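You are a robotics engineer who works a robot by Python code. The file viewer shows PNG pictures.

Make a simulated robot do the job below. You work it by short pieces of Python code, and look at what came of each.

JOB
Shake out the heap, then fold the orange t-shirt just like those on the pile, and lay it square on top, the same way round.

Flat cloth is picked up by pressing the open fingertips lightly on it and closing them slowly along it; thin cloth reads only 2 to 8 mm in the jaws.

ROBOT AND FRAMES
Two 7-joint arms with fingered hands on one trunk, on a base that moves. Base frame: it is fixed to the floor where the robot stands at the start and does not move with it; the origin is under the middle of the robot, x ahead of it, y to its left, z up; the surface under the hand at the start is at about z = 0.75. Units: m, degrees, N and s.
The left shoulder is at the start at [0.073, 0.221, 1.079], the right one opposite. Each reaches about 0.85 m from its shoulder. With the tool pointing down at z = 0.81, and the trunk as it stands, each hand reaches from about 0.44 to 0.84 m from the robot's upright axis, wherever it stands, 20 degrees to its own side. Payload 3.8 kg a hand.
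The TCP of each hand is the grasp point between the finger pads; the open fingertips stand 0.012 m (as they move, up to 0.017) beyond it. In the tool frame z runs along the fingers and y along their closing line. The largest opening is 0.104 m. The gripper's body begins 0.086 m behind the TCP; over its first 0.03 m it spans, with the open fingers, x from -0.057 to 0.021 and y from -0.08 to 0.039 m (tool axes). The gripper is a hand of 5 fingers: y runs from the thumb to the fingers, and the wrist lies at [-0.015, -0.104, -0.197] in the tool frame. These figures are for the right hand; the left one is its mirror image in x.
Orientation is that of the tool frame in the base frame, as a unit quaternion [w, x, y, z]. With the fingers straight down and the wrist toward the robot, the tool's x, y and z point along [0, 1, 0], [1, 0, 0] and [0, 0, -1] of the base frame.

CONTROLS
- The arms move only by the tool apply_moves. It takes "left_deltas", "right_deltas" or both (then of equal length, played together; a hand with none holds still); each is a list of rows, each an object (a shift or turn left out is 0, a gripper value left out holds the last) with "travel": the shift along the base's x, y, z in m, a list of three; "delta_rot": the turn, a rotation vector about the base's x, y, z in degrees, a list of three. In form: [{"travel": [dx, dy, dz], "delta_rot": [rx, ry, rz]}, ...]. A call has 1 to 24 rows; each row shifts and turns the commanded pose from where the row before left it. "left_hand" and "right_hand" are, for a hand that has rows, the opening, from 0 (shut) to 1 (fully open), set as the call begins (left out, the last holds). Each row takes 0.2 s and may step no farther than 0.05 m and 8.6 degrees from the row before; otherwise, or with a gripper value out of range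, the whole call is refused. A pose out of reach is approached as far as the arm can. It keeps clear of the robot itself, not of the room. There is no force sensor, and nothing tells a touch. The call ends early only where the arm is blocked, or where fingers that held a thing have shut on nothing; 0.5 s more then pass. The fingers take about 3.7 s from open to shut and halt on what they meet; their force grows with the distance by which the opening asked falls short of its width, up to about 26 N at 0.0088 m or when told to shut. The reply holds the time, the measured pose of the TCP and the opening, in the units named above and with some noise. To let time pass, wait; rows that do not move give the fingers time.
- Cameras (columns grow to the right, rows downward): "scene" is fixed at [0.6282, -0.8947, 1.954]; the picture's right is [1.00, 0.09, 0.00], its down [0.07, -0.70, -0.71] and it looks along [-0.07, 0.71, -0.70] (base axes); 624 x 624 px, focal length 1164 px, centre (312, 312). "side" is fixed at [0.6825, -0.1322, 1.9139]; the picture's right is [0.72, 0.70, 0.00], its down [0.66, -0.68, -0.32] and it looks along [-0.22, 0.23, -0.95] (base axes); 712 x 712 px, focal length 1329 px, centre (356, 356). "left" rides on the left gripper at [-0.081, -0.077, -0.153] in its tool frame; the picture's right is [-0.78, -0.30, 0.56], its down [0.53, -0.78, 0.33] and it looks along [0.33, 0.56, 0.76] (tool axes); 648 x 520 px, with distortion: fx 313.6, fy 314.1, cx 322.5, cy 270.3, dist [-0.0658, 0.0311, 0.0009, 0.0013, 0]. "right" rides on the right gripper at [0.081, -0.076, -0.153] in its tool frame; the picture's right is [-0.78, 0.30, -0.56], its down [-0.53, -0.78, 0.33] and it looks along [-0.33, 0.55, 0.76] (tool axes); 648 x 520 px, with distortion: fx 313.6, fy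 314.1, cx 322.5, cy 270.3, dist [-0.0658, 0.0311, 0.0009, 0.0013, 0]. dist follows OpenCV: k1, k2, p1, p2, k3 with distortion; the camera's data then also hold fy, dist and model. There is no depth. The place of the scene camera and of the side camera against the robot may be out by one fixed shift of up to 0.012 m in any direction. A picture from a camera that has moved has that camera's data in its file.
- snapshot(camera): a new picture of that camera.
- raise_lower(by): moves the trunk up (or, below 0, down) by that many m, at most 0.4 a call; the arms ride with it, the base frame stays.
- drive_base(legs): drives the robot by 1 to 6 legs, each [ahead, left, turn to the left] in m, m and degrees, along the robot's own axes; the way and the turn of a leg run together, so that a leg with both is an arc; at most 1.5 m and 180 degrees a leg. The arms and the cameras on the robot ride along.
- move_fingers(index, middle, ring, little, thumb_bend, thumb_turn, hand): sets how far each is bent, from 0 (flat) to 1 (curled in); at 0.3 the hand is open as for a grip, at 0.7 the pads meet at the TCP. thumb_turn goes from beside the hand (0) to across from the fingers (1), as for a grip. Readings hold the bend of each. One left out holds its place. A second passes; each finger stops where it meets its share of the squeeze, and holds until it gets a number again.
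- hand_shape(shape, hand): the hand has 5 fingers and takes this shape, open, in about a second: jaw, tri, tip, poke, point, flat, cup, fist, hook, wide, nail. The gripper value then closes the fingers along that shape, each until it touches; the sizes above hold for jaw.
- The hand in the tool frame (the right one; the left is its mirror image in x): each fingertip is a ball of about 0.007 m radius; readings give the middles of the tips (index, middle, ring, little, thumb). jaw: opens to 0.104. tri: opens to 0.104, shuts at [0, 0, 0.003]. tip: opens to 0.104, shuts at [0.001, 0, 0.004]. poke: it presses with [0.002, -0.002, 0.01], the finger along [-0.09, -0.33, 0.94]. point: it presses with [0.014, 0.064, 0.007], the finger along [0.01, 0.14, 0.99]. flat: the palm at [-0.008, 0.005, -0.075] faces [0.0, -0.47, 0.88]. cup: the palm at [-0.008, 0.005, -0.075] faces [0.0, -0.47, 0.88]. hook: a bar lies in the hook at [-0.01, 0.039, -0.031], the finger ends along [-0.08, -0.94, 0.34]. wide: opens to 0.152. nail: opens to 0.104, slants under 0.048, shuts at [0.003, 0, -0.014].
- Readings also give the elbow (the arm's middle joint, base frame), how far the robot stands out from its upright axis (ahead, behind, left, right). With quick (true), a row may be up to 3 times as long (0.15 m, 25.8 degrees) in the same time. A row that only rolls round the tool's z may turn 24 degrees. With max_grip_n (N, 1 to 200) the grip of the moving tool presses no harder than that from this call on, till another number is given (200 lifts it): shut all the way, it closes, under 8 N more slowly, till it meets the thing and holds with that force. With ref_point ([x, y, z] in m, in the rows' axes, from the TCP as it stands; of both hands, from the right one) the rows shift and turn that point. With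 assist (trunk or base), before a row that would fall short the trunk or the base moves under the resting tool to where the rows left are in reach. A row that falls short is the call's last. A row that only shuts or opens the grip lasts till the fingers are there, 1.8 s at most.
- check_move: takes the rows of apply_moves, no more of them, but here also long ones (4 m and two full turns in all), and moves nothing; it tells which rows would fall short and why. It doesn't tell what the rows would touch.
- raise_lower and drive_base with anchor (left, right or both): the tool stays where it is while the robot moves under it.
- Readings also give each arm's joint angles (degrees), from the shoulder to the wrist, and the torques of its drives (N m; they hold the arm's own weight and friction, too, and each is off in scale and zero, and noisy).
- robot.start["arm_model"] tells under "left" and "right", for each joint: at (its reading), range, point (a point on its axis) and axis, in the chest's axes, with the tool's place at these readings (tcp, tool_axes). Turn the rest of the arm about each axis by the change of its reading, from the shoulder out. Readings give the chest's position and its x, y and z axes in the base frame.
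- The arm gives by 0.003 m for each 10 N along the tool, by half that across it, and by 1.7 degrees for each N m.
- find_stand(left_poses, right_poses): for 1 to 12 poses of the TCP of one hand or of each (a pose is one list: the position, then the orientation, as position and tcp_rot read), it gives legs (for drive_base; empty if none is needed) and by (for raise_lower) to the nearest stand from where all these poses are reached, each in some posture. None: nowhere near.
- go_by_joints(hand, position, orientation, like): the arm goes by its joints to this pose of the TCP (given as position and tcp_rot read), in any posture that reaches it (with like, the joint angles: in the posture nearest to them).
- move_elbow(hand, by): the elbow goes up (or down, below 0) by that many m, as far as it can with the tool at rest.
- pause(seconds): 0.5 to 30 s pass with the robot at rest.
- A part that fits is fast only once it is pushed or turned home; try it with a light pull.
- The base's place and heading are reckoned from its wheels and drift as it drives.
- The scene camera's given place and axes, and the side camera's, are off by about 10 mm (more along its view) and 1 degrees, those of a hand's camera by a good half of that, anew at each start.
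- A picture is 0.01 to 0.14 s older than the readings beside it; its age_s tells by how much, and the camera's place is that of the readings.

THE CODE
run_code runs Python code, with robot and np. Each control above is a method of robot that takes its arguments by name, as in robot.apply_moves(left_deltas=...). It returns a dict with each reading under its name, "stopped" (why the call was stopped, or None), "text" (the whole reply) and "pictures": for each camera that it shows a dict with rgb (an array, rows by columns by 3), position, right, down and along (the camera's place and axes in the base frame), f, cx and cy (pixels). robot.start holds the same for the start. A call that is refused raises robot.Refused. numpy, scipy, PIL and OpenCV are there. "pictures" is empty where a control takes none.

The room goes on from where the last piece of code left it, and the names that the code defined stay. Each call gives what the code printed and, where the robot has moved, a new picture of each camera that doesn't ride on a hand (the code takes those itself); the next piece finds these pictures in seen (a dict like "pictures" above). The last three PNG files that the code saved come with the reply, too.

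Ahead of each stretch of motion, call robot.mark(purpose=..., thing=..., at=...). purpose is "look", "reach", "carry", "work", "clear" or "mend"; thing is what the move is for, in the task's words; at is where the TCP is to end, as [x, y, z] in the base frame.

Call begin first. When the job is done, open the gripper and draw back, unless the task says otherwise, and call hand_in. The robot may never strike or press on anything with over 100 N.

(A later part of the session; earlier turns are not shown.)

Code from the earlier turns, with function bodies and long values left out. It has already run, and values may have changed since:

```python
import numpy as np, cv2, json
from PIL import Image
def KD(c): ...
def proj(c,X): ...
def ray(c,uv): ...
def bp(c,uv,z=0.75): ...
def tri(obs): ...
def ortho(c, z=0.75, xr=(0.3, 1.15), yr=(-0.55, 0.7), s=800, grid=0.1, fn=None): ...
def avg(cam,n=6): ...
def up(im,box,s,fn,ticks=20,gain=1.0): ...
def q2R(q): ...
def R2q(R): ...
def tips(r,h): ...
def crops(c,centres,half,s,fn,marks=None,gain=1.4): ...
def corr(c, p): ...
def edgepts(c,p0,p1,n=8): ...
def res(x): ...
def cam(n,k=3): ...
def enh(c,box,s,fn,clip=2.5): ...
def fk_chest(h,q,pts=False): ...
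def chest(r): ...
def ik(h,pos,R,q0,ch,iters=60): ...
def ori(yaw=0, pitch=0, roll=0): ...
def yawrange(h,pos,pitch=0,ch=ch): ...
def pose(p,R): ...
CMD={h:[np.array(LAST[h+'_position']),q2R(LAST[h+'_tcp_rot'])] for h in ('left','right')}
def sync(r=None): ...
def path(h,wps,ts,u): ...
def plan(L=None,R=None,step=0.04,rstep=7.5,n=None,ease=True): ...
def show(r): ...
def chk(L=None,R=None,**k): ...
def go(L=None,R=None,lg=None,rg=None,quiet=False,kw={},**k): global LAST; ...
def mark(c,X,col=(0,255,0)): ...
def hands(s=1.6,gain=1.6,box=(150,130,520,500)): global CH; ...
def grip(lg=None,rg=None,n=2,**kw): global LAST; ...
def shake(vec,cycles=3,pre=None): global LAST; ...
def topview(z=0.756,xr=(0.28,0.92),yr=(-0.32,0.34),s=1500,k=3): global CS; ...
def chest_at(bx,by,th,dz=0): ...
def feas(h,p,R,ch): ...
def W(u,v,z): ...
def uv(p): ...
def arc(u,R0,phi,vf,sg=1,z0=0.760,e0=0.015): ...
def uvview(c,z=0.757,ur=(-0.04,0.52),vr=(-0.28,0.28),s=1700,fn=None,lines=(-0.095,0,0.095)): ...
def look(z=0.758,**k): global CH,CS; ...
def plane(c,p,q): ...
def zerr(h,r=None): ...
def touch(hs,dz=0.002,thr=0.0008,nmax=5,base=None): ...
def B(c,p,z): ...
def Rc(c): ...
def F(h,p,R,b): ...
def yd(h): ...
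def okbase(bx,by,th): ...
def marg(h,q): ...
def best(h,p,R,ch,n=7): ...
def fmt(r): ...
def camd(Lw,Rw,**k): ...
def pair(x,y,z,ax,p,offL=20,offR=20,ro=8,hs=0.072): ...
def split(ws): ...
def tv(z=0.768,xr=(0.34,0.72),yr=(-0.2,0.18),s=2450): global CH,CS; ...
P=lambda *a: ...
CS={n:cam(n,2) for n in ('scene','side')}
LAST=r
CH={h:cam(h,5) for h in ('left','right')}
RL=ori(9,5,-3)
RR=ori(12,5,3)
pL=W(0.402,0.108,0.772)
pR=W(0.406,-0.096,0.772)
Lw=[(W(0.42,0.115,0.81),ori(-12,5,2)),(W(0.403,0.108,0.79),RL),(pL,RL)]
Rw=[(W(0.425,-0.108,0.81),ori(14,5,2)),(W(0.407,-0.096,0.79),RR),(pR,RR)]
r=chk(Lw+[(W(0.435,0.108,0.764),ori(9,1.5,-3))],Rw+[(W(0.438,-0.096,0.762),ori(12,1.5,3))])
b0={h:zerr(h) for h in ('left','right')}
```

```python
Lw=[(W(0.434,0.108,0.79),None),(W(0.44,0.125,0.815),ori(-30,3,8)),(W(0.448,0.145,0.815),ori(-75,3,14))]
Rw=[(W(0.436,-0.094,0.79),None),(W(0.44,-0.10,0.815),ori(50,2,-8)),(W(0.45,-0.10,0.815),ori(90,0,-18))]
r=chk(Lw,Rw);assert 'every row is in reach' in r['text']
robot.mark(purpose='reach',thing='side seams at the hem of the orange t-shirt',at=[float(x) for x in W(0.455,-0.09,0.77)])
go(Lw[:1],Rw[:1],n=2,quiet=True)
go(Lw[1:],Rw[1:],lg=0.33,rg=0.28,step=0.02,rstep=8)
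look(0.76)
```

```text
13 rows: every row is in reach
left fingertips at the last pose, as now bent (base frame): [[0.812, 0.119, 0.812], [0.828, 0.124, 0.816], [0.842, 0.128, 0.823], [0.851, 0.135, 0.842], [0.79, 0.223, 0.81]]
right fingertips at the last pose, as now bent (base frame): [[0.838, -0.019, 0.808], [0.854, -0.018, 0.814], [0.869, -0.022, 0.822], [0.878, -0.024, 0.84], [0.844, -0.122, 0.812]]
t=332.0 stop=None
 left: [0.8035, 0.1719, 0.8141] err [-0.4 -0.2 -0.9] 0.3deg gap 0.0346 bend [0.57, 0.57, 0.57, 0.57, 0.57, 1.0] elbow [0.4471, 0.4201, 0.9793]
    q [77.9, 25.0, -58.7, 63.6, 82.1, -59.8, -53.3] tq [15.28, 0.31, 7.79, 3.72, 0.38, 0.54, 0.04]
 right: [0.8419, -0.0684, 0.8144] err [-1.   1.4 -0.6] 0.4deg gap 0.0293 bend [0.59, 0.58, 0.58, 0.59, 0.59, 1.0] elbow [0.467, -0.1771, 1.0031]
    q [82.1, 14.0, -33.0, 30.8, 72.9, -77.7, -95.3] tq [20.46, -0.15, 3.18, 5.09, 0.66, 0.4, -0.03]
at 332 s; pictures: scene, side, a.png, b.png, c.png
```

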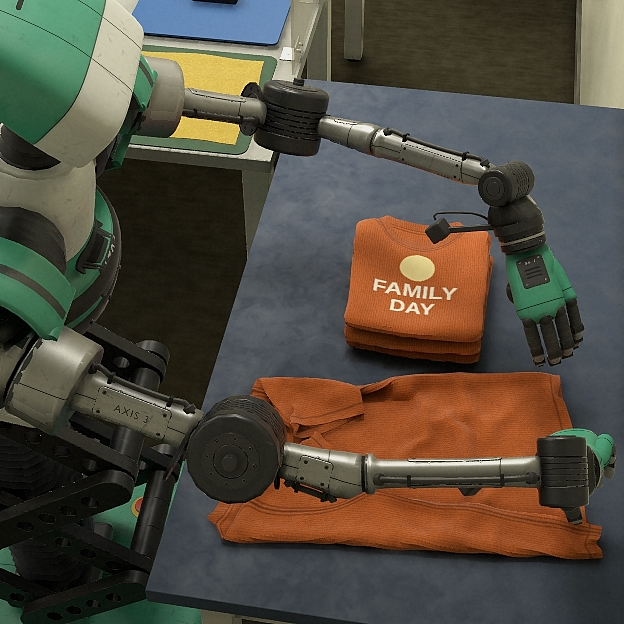

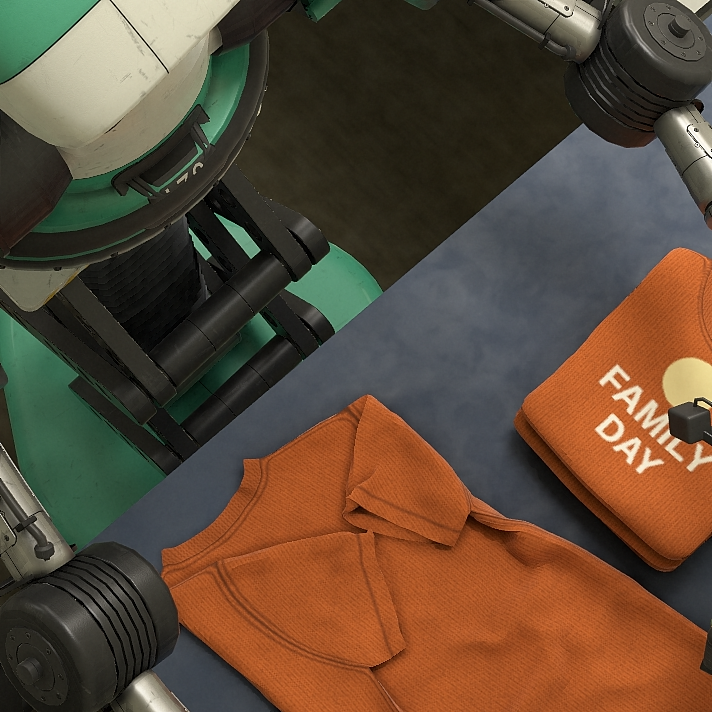

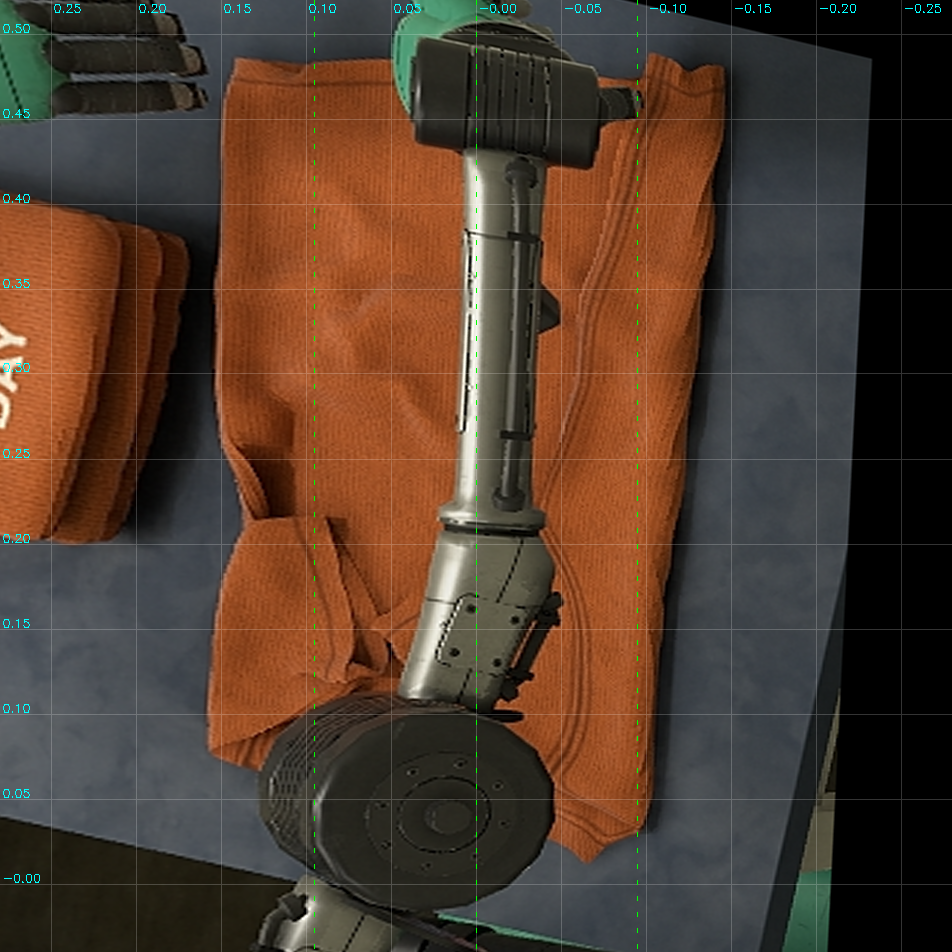

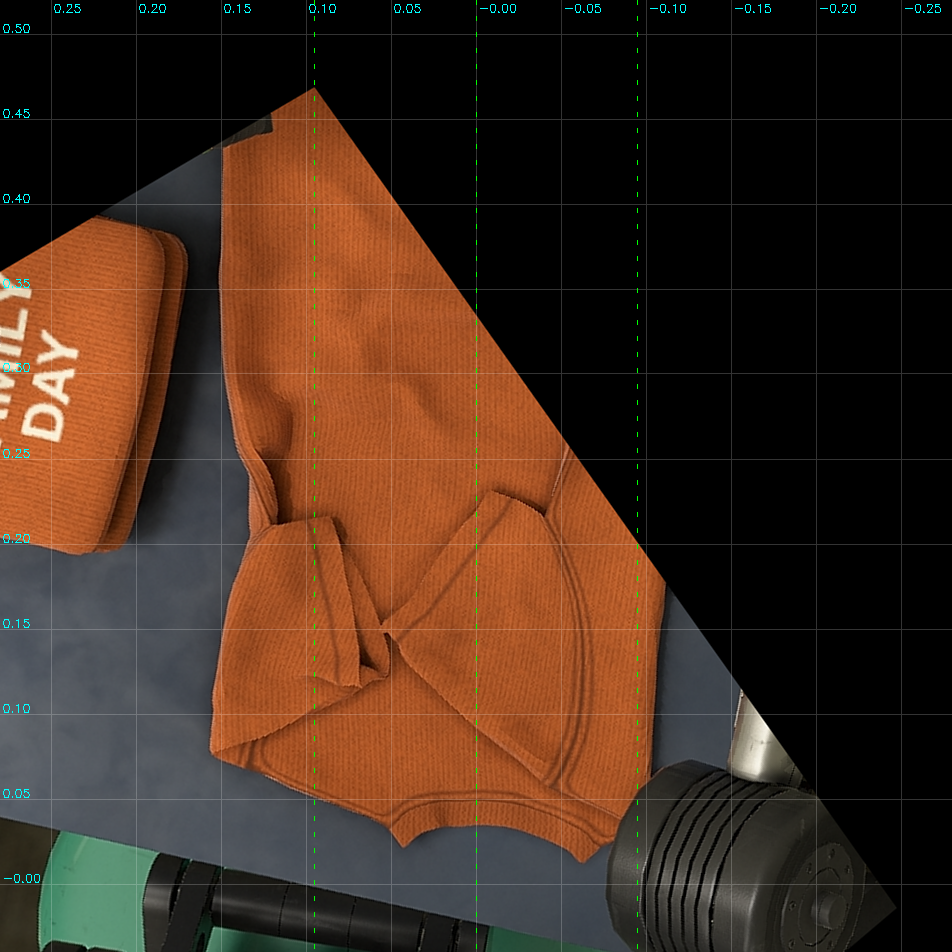

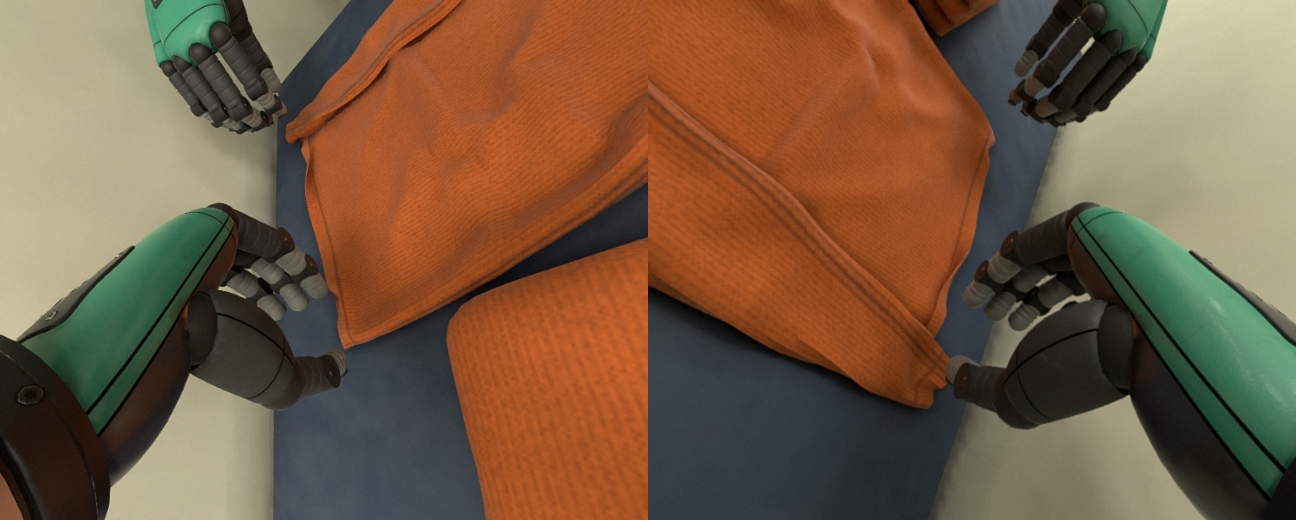

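```python
CH={h:cam(h,5) for h in ('left','right')}
up(CH['left']['rgb'],(270,30,410,170),6.5,'a.png',gain=1.7)
up(CH['right']['rgb'],(170,260,330,420),5.7,'b.png',gain=1.7)
ims=[uvview(c,0.762,ur=(0.38,0.51),vr=(-0.16,-0.03),s=3300,lines=()) for c in (CH['left'],CH['right'],CS['scene'])]
Image.fromarray(np.clip(np.hstack(ims)*1.4,0,255).astype(np.uint8)).save('c.png')
```

```text
at 332 s; pictures: a.png, b.png, c.png
```

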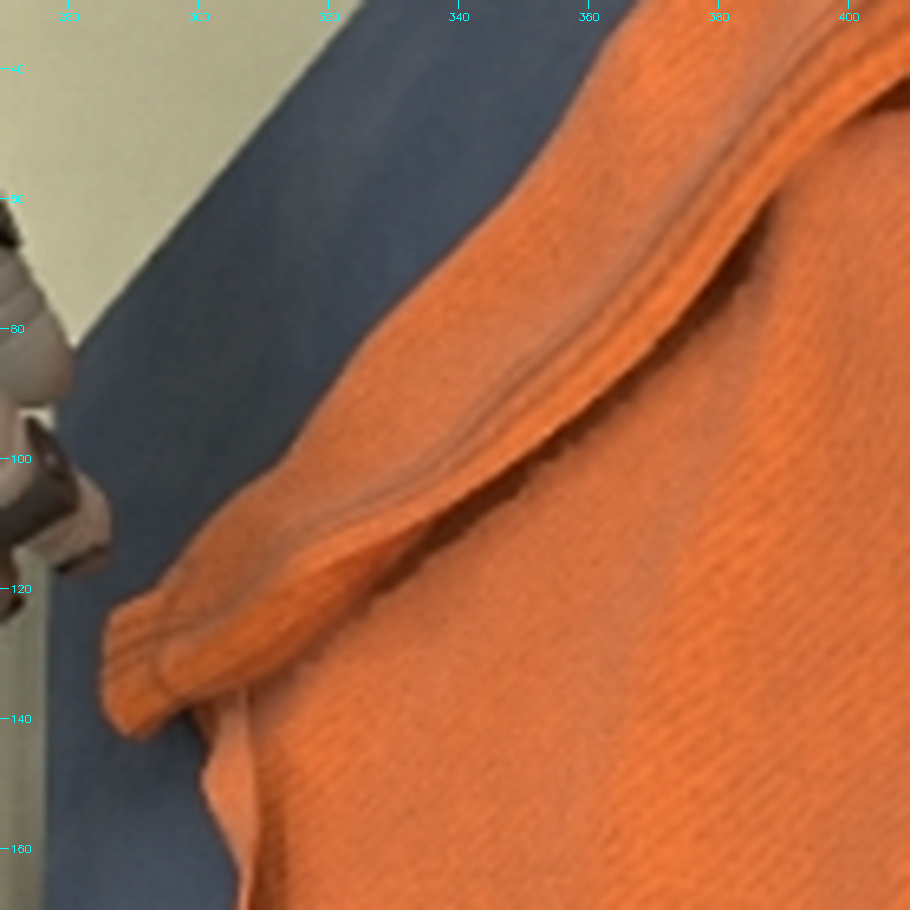

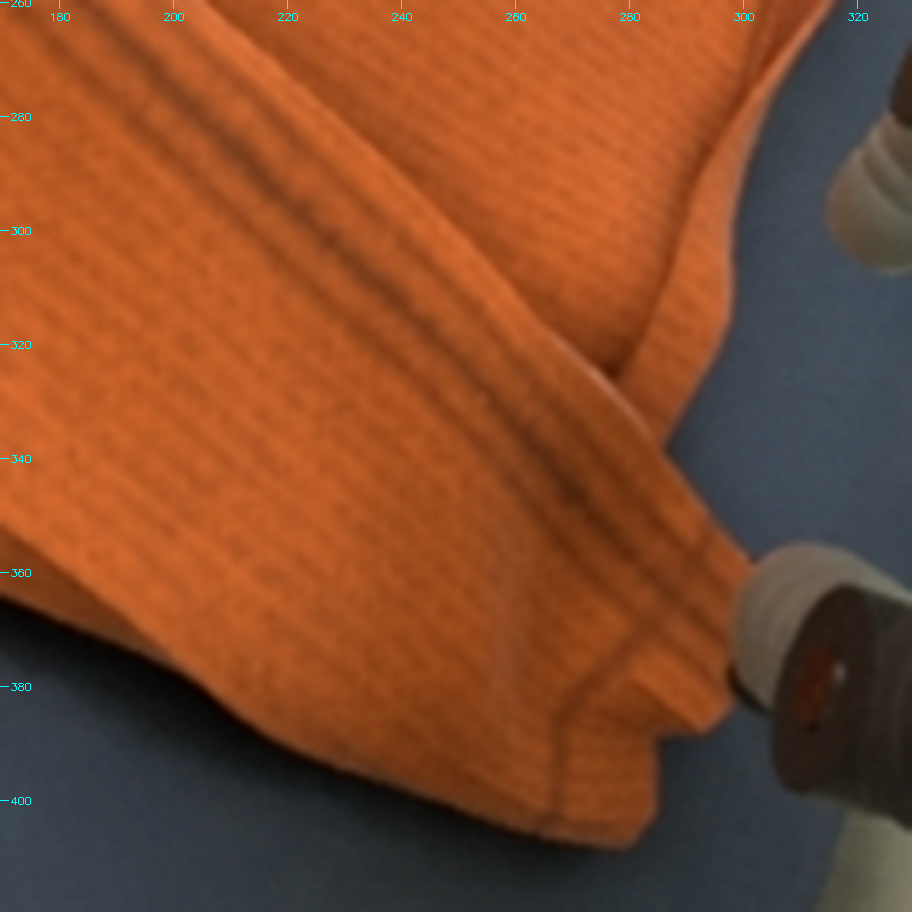

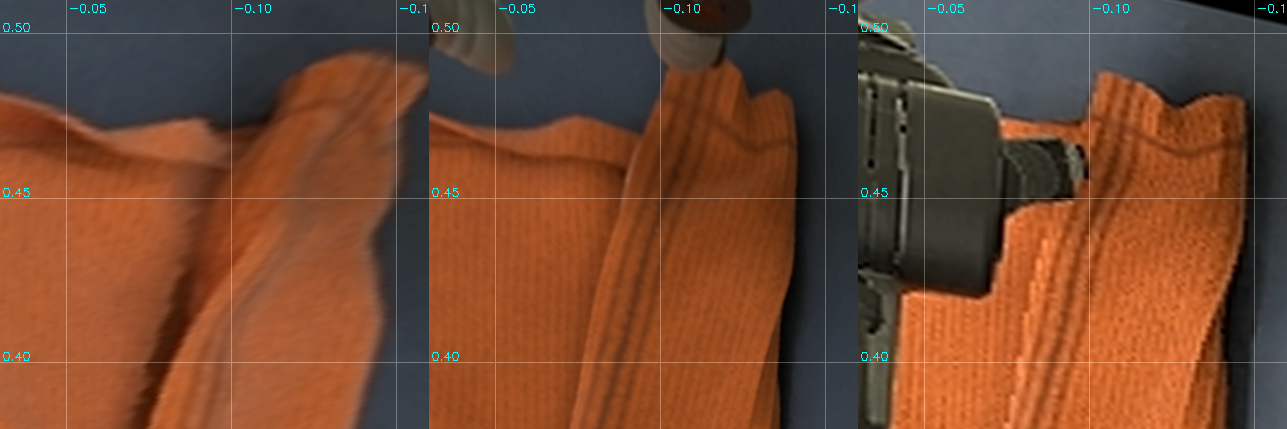

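```python
RL=ori(-81,3,9);RR=ori(88,0,-15)
Lw=[(W(0.456,0.148,0.79),RL),(W(0.456,0.148,0.770),RL)];Rw=[(W(0.452,-0.097,0.79),RR),(W(0.452,-0.097,0.769),RR)]
r=chk(Lw,Rw);assert 'every row is in reach' in r['text']
go(Lw,Rw,step=0.018,quiet=True)
b0={h:zerr(h) for h in ('left','right')};print(b0)
touch(['left'],dz=0.002,nmax=4,base=b0,thr=0.0012)
for h in ('left','right'): print([uv(t)+(round(float(t[2]),4),) for t in tips(LAST,h)])
hands()
```

```text
2 rows: right hand would fall short: row 2 (row 2: the arm is stretched; short by 0.009 m and 0.0 degrees; the last pose is in reach with the trunk moved by -0.1 m; with assist the robot looks for a place from which the rows are in reach)
left fingertips at the last pose, as now bent (base frame): [[0.809, 0.151, 0.766], [0.826, 0.154, 0.769], [0.841, 0.156, 0.775], [0.854, 0.157, 0.789], [0.807, 0.201, 0.765]]
right fingertips at the last pose, as now bent (base frame): [[0.84, -0.044, 0.763], [0.856, -0.044, 0.768], [0.871, -0.044, 0.775], [0.883, -0.043, 0.791], [0.844, -0.089, 0.766]]
Traceback (most recent call last):
  File "code125", line 3, in <module>
    r=chk(Lw,Rw);assert 'every row is in reach' in r['text']
                        ^^^^^^^^^^^^^^^^^^^^^^^^^^^^^^^^^^^^
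AssertionError
at 332 s; pictures: scene, side
```

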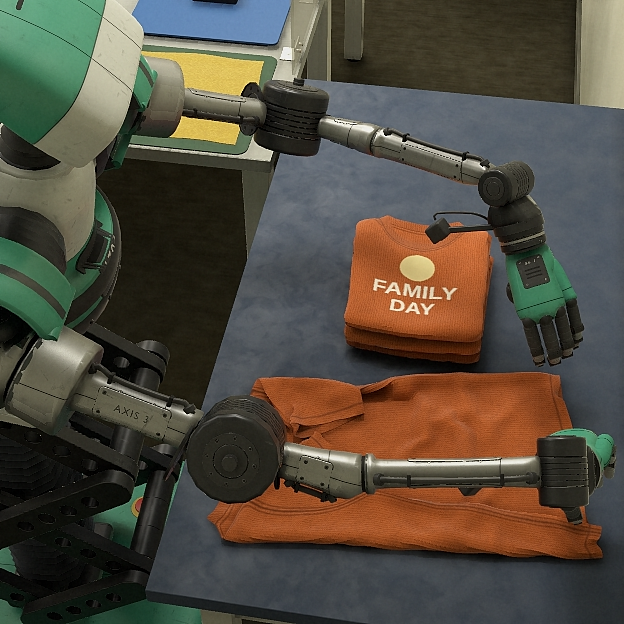

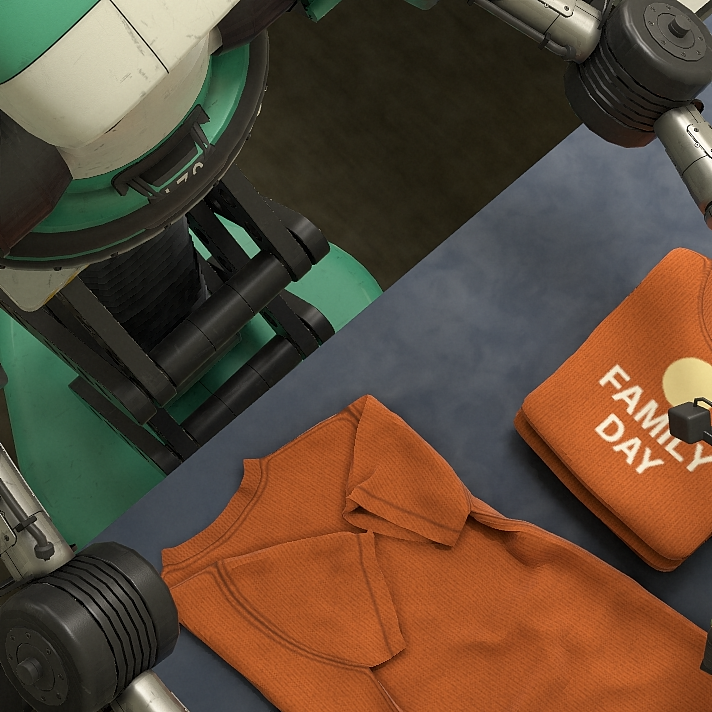

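```python
RL=ori(-81,3,9);RR=ori(77,0,-19)
Lw=[(W(0.456,0.148,0.79),RL),(W(0.456,0.148,0.770),RL)];Rw=[(W(0.450,-0.097,0.79),RR),(W(0.450,-0.097,0.769),RR)]
r=chk(Lw+[(W(0.456,0.148,0.78),RL)],Rw+[(W(0.452,-0.045,0.775),ori(85,0,-21))]);assert 'every row is in reach' in r['text']
go(Lw,Rw,step=0.018,quiet=True)
b0={h:zerr(h) for h in ('left','right')};print(b0)
touch(['left'],dz=0.002,nmax=4,base=b0,thr=0.0012)
for h in ('left','right'): print([uv(t)+(round(float(t[2]),4),) for t in tips(LAST,h)])
hands()
```

```text
4 rows: every row is in reach
left fingertips at the last pose, as now bent (base frame): [[0.809, 0.152, 0.776], [0.826, 0.154, 0.779], [0.841, 0.156, 0.785], [0.854, 0.157, 0.799], [0.807, 0.201, 0.775]]
right fingertips at the last pose, as now bent (base frame): [[0.834, 0.008, 0.769], [0.849, 0.006, 0.775], [0.863, 0.006, 0.783], [0.874, 0.006, 0.801], [0.835, -0.038, 0.772]]
{'left': np.float64(-0.000500000000000056), 'right': np.float64(-0.00019999999999997797)}
left 0.768 0.0 [15.71, -0.36, 5.84, 3.83, 0.6, 0.4, -0.01] [0.57, 0.57, 0.57, 0.57, 0.57, 1.0]
left 0.766 0.6 [15.77, 0.25, 5.3, 4.11, 0.49, 0.43, 0.06] [0.57, 0.57, 0.57, 0.57, 0.57, 1.0]
left 0.764 2.0 [15.3, -0.29, 4.79, 3.36, 0.34, 0.3, -0.03] [0.57, 0.57, 0.57, 0.57, 0.57, 1.0]
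[(0.4503, 0.1244, 0.7616), (0.4674, 0.1243, 0.7653), (0.4825, 0.124, 0.7707), (0.4958, 0.1228, 0.7854), (0.4559, 0.173, 0.7613)]
[(0.4531, -0.0743, 0.7641), (0.4681, -0.0805, 0.7698), (0.4812, -0.0848, 0.7772), (0.4922, -0.0879, 0.7942), (0.4411, -0.1184, 0.7674)]
at 335 s; pictures: scene, side, a.png, b.png
```

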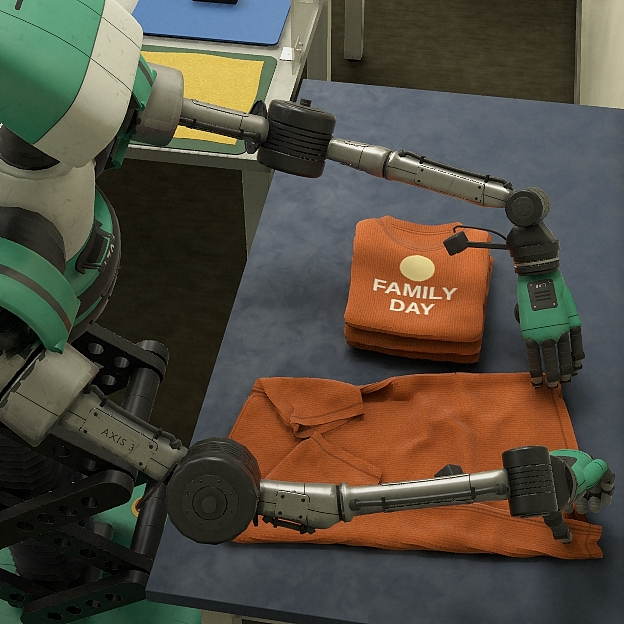

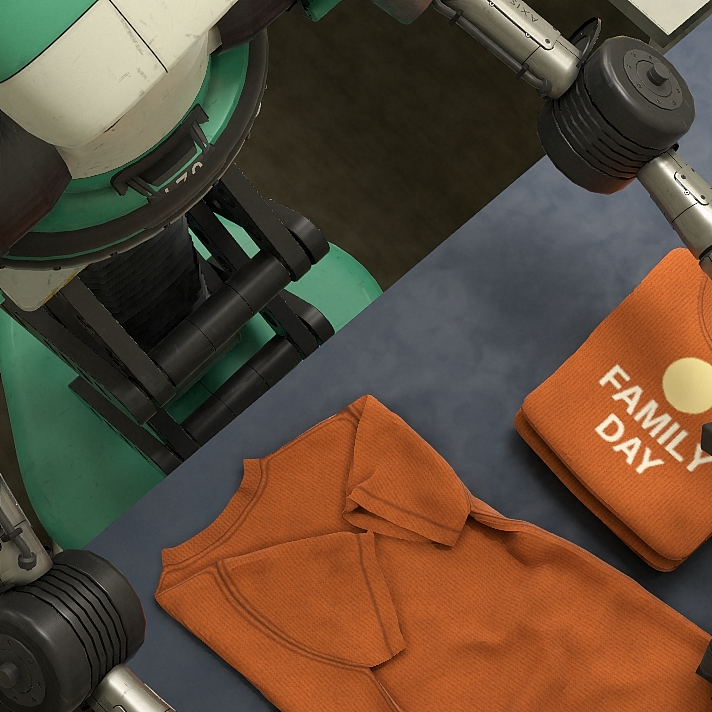

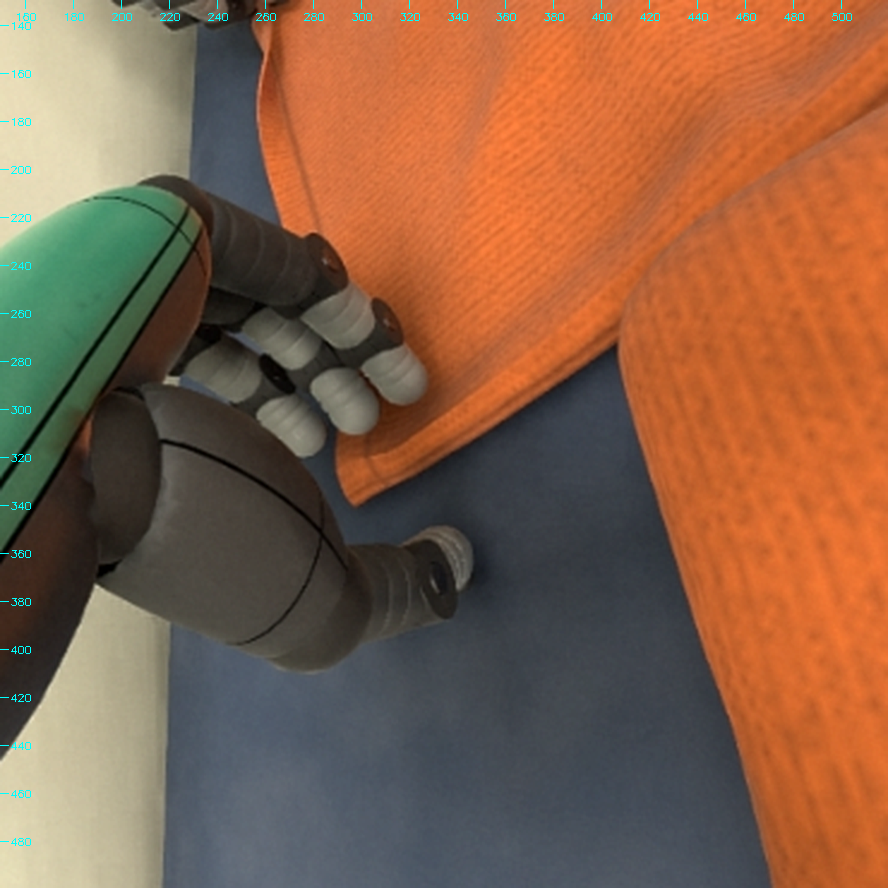

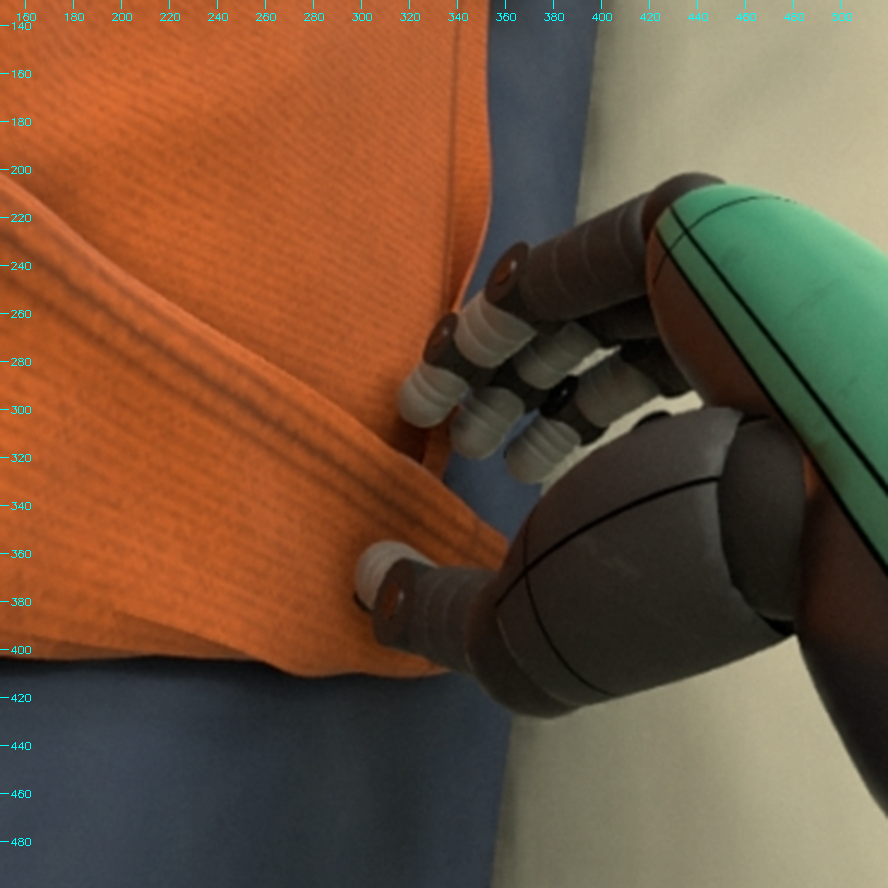

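```python
go(None,[(CMD['right'][0]-[0,0,0.002],None)],n=1,quiet=True)
go([(CMD['left'][0]+0.010*yd('left'),ori(-81,2,9))],[(CMD['right'][0],None)],lg=0,rg=0,n=7,ease=False,quiet=True);grip(0,0,n=1)
robot.mark(purpose='work',thing='orange t-shirt: draw the right flap in at the hem',at=[float(x) for x in W(0.452,-0.048,0.775)])
go(None,[(W(0.450,-0.093,0.781),None),(W(0.451,-0.075,0.786),ori(81,0,-20))],step=0.012)
hands(box=(60,60,600,520),s=1.1)
CS={n:cam(n,2) for n in ('scene','side')};uvview(CS['scene'],0.76,fn='c.png')
```

```text
t=338.6 stop=None
 left: [0.8125, 0.1662, 0.7662] err [-0.4 -0.2  2.2] 0.3deg gap 0.0 bend [0.7, 0.74, 0.72, 0.72, 0.7, 1.0] elbow [0.464, 0.3629, 0.982]
    q [79.7, 13.4, -56.6, 39.5, 88.0, -64.7, -71.7] tq [13.65, -0.2, 3.82, 2.82, 0.14, -0.03, -0.02]
 right: [0.8422, -0.0666, 0.7669] err [-0.3  0.2 -0.1] 0.1deg gap 0.0 bend [0.69, 0.71, 0.72, 0.72, 0.7, 1.0] elbow [0.4428, -0.1939, 0.9522]
    q [70.9, 17.4, -33.7, 45.5, 67.1, -66.5, -78.9] tq [19.42, 0.53, 3.96, 5.41, 0.52, 0.61, -0.04]
t=339.8 stop=None
 left: [0.8121, 0.1662, 0.766] err [-0.8 -0.2  2. ] 0.3deg gap 0.0 bend [0.7, 0.74, 0.72, 0.72, 0.7, 1.0] elbow [0.464, 0.3629, 0.982]
    q [79.7, 13.4, -56.6, 39.5, 88.0, -64.8, -71.7] tq [13.91, 0.1, 4.02, 3.17, 0.16, 0.14, 0.0]
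 right: [0.839, -0.0441, 0.7855] err [-1.2  0.8 -0.5] 0.1deg gap 0.0 bend [0.69, 0.71, 0.72, 0.72, 0.7, 1.0] elbow [0.4451, -0.1898, 0.954]
    q [71.5, 16.6, -34.0, 48.1, 67.3, -68.6, -79.5] tq [20.39, 0.03, 4.72, 5.75, 0.66, 0.59, -0.02]
at 345 s; pictures: scene, side, a.png, b.png, c.png
```

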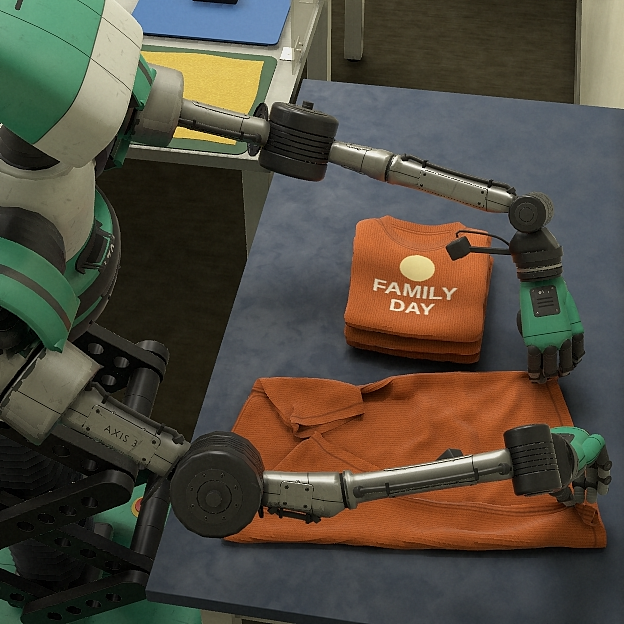

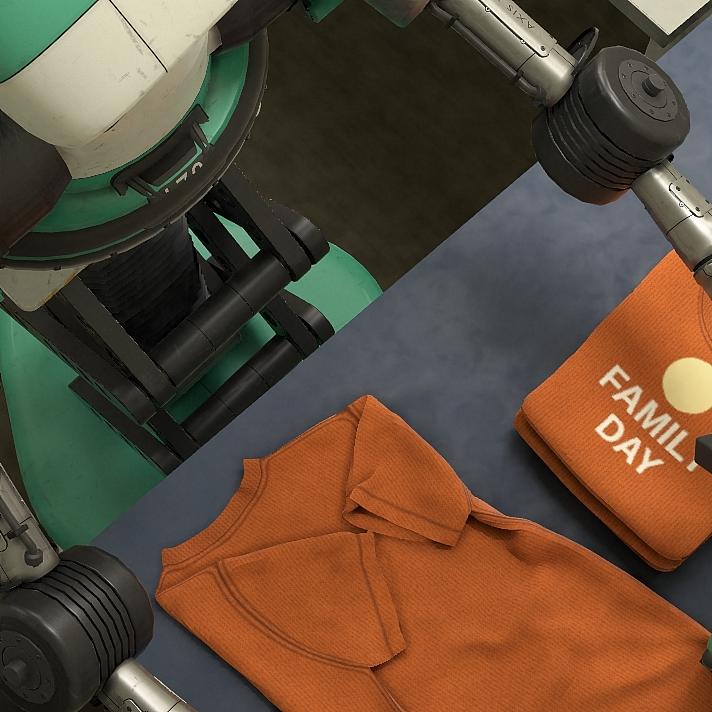

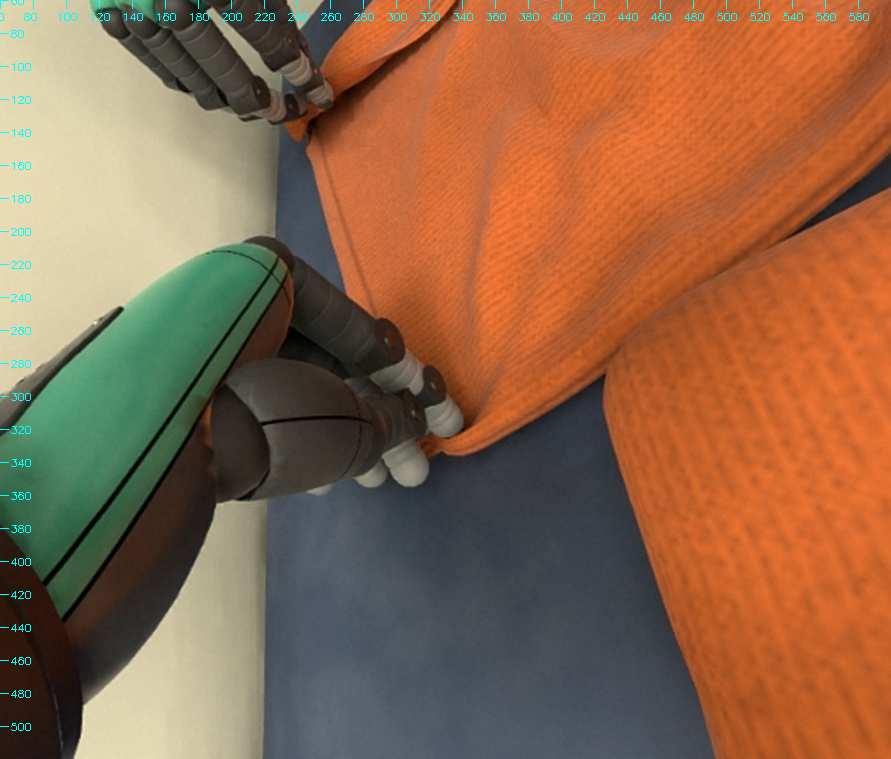

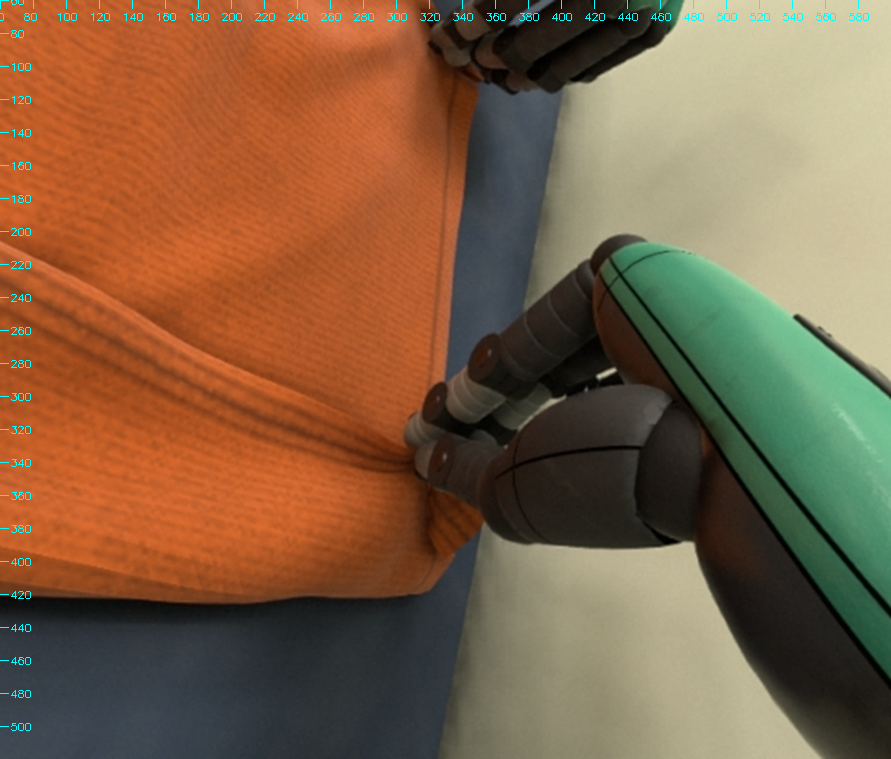

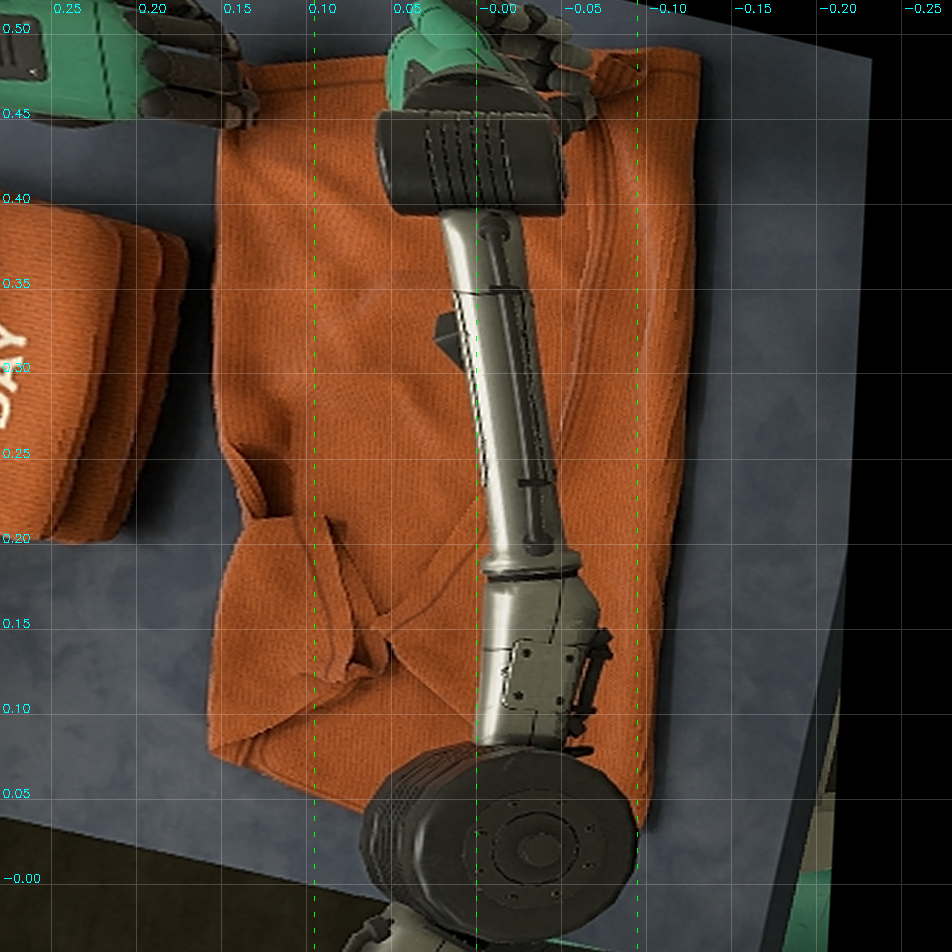

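```python
print(LAST['left_fingertips'])
Rw=[(W(0.452,-0.055,0.784),ori(86,-3,-21)),(W(0.452,-0.040,0.773),ori(90,-6,-23))]
r=chk(None,Rw);assert 'every row is in reach' in r['text']
go(None,Rw,step=0.012,quiet=True)
robot.mark(purpose='clear',thing='right flap of the orange t-shirt',at=[float(x) for x in W(0.44,-0.03,0.82)])
grip(None,0.22,n=3)
pl=CMD['left'][0].copy()
go([(pl+[0,0,0.012],None),(pl+[0,-0.004,0.025],None)],[(W(0.451,-0.034,0.79),None),(W(0.43,-0.03,0.82),ori(88,-4,-18))],step=0.016)
hands(box=(60,60,600,520),s=1.1)
CS={n:cam(n,2) for n in ('scene','side')};uvview(CS['scene'],0.76,fn='c.png')
```

```text
[[-0.0081, 0.0036, 0.0037], [0.0098, -0.0081, -0.0003], [0.0268, -0.0001, -0.0003], [0.0429, 0.0019, -0.0115], [0.0006, 0.0093, -0.0002]]
2 rows: every row is in reach
right fingertips at the last pose, as now bent (base frame): [[0.83, -0.007, 0.766], [0.848, -0.008, 0.773], [0.861, -0.01, 0.782], [0.87, -0.005, 0.8], [0.837, -0.013, 0.77]]
t=347.9 stop=None
 left: [0.8121, 0.1662, 0.7661] err [-0.8 -0.2  2.1] 0.3deg gap 0.0 bend [0.7, 0.74, 0.72, 0.72, 0.7, 1.0] elbow [0.464, 0.3629, 0.982]
    q [79.7, 13.4, -56.6, 39.5, 88.0, -64.8, -71.7] tq [14.01, 0.27, 3.96, 3.18, 0.16, 0.17, -0.03]
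 right: [0.8352, -0.0096, 0.7728] err [-0.6  0.6 -0.2] 0.4deg gap 0.0245 bend [0.61, 0.61, 0.61, 0.62, 0.6, 1.0] elbow [0.4509, -0.169, 0.9559]
    q [72.6, 12.8, -37.9, 46.6, 64.8, -68.9, -85.9] tq [19.96, -1.27, 3.99, 5.24, 0.51, 0.57, 0.02]
t=349.3 stop=None
 left: [0.8119, 0.1626, 0.7888] err [-1.   0.2 -0.2] 0.2deg gap 0.0 bend [0.7, 0.75, 0.71, 0.71, 0.7, 1.0] elbow [0.465, 0.37, 0.9879]
    q [80.9, 14.6, -56.6, 43.1, 87.3, -66.4, -68.2] tq [16.07, -0.18, 5.8, 3.93, 0.53, 0.42, 0.03]
 right: [0.8129, -0.0034, 0.8191] err [ 0.3  0.2 -0.9] 0.1deg gap 0.0245 bend [0.61, 0.61, 0.61, 0.62, 0.6, 1.0] elbow [0.451, -0.185, 0.964]
    q [74.3, 16.1, -39.0, 55.1, 67.7, -76.3, -74.7] tq [19.75, -0.7, 4.08, 4.68, 0.64, 0.51, -0.07]
at 350 s; pictures: scene, side, a.png, b.png, c.png
```

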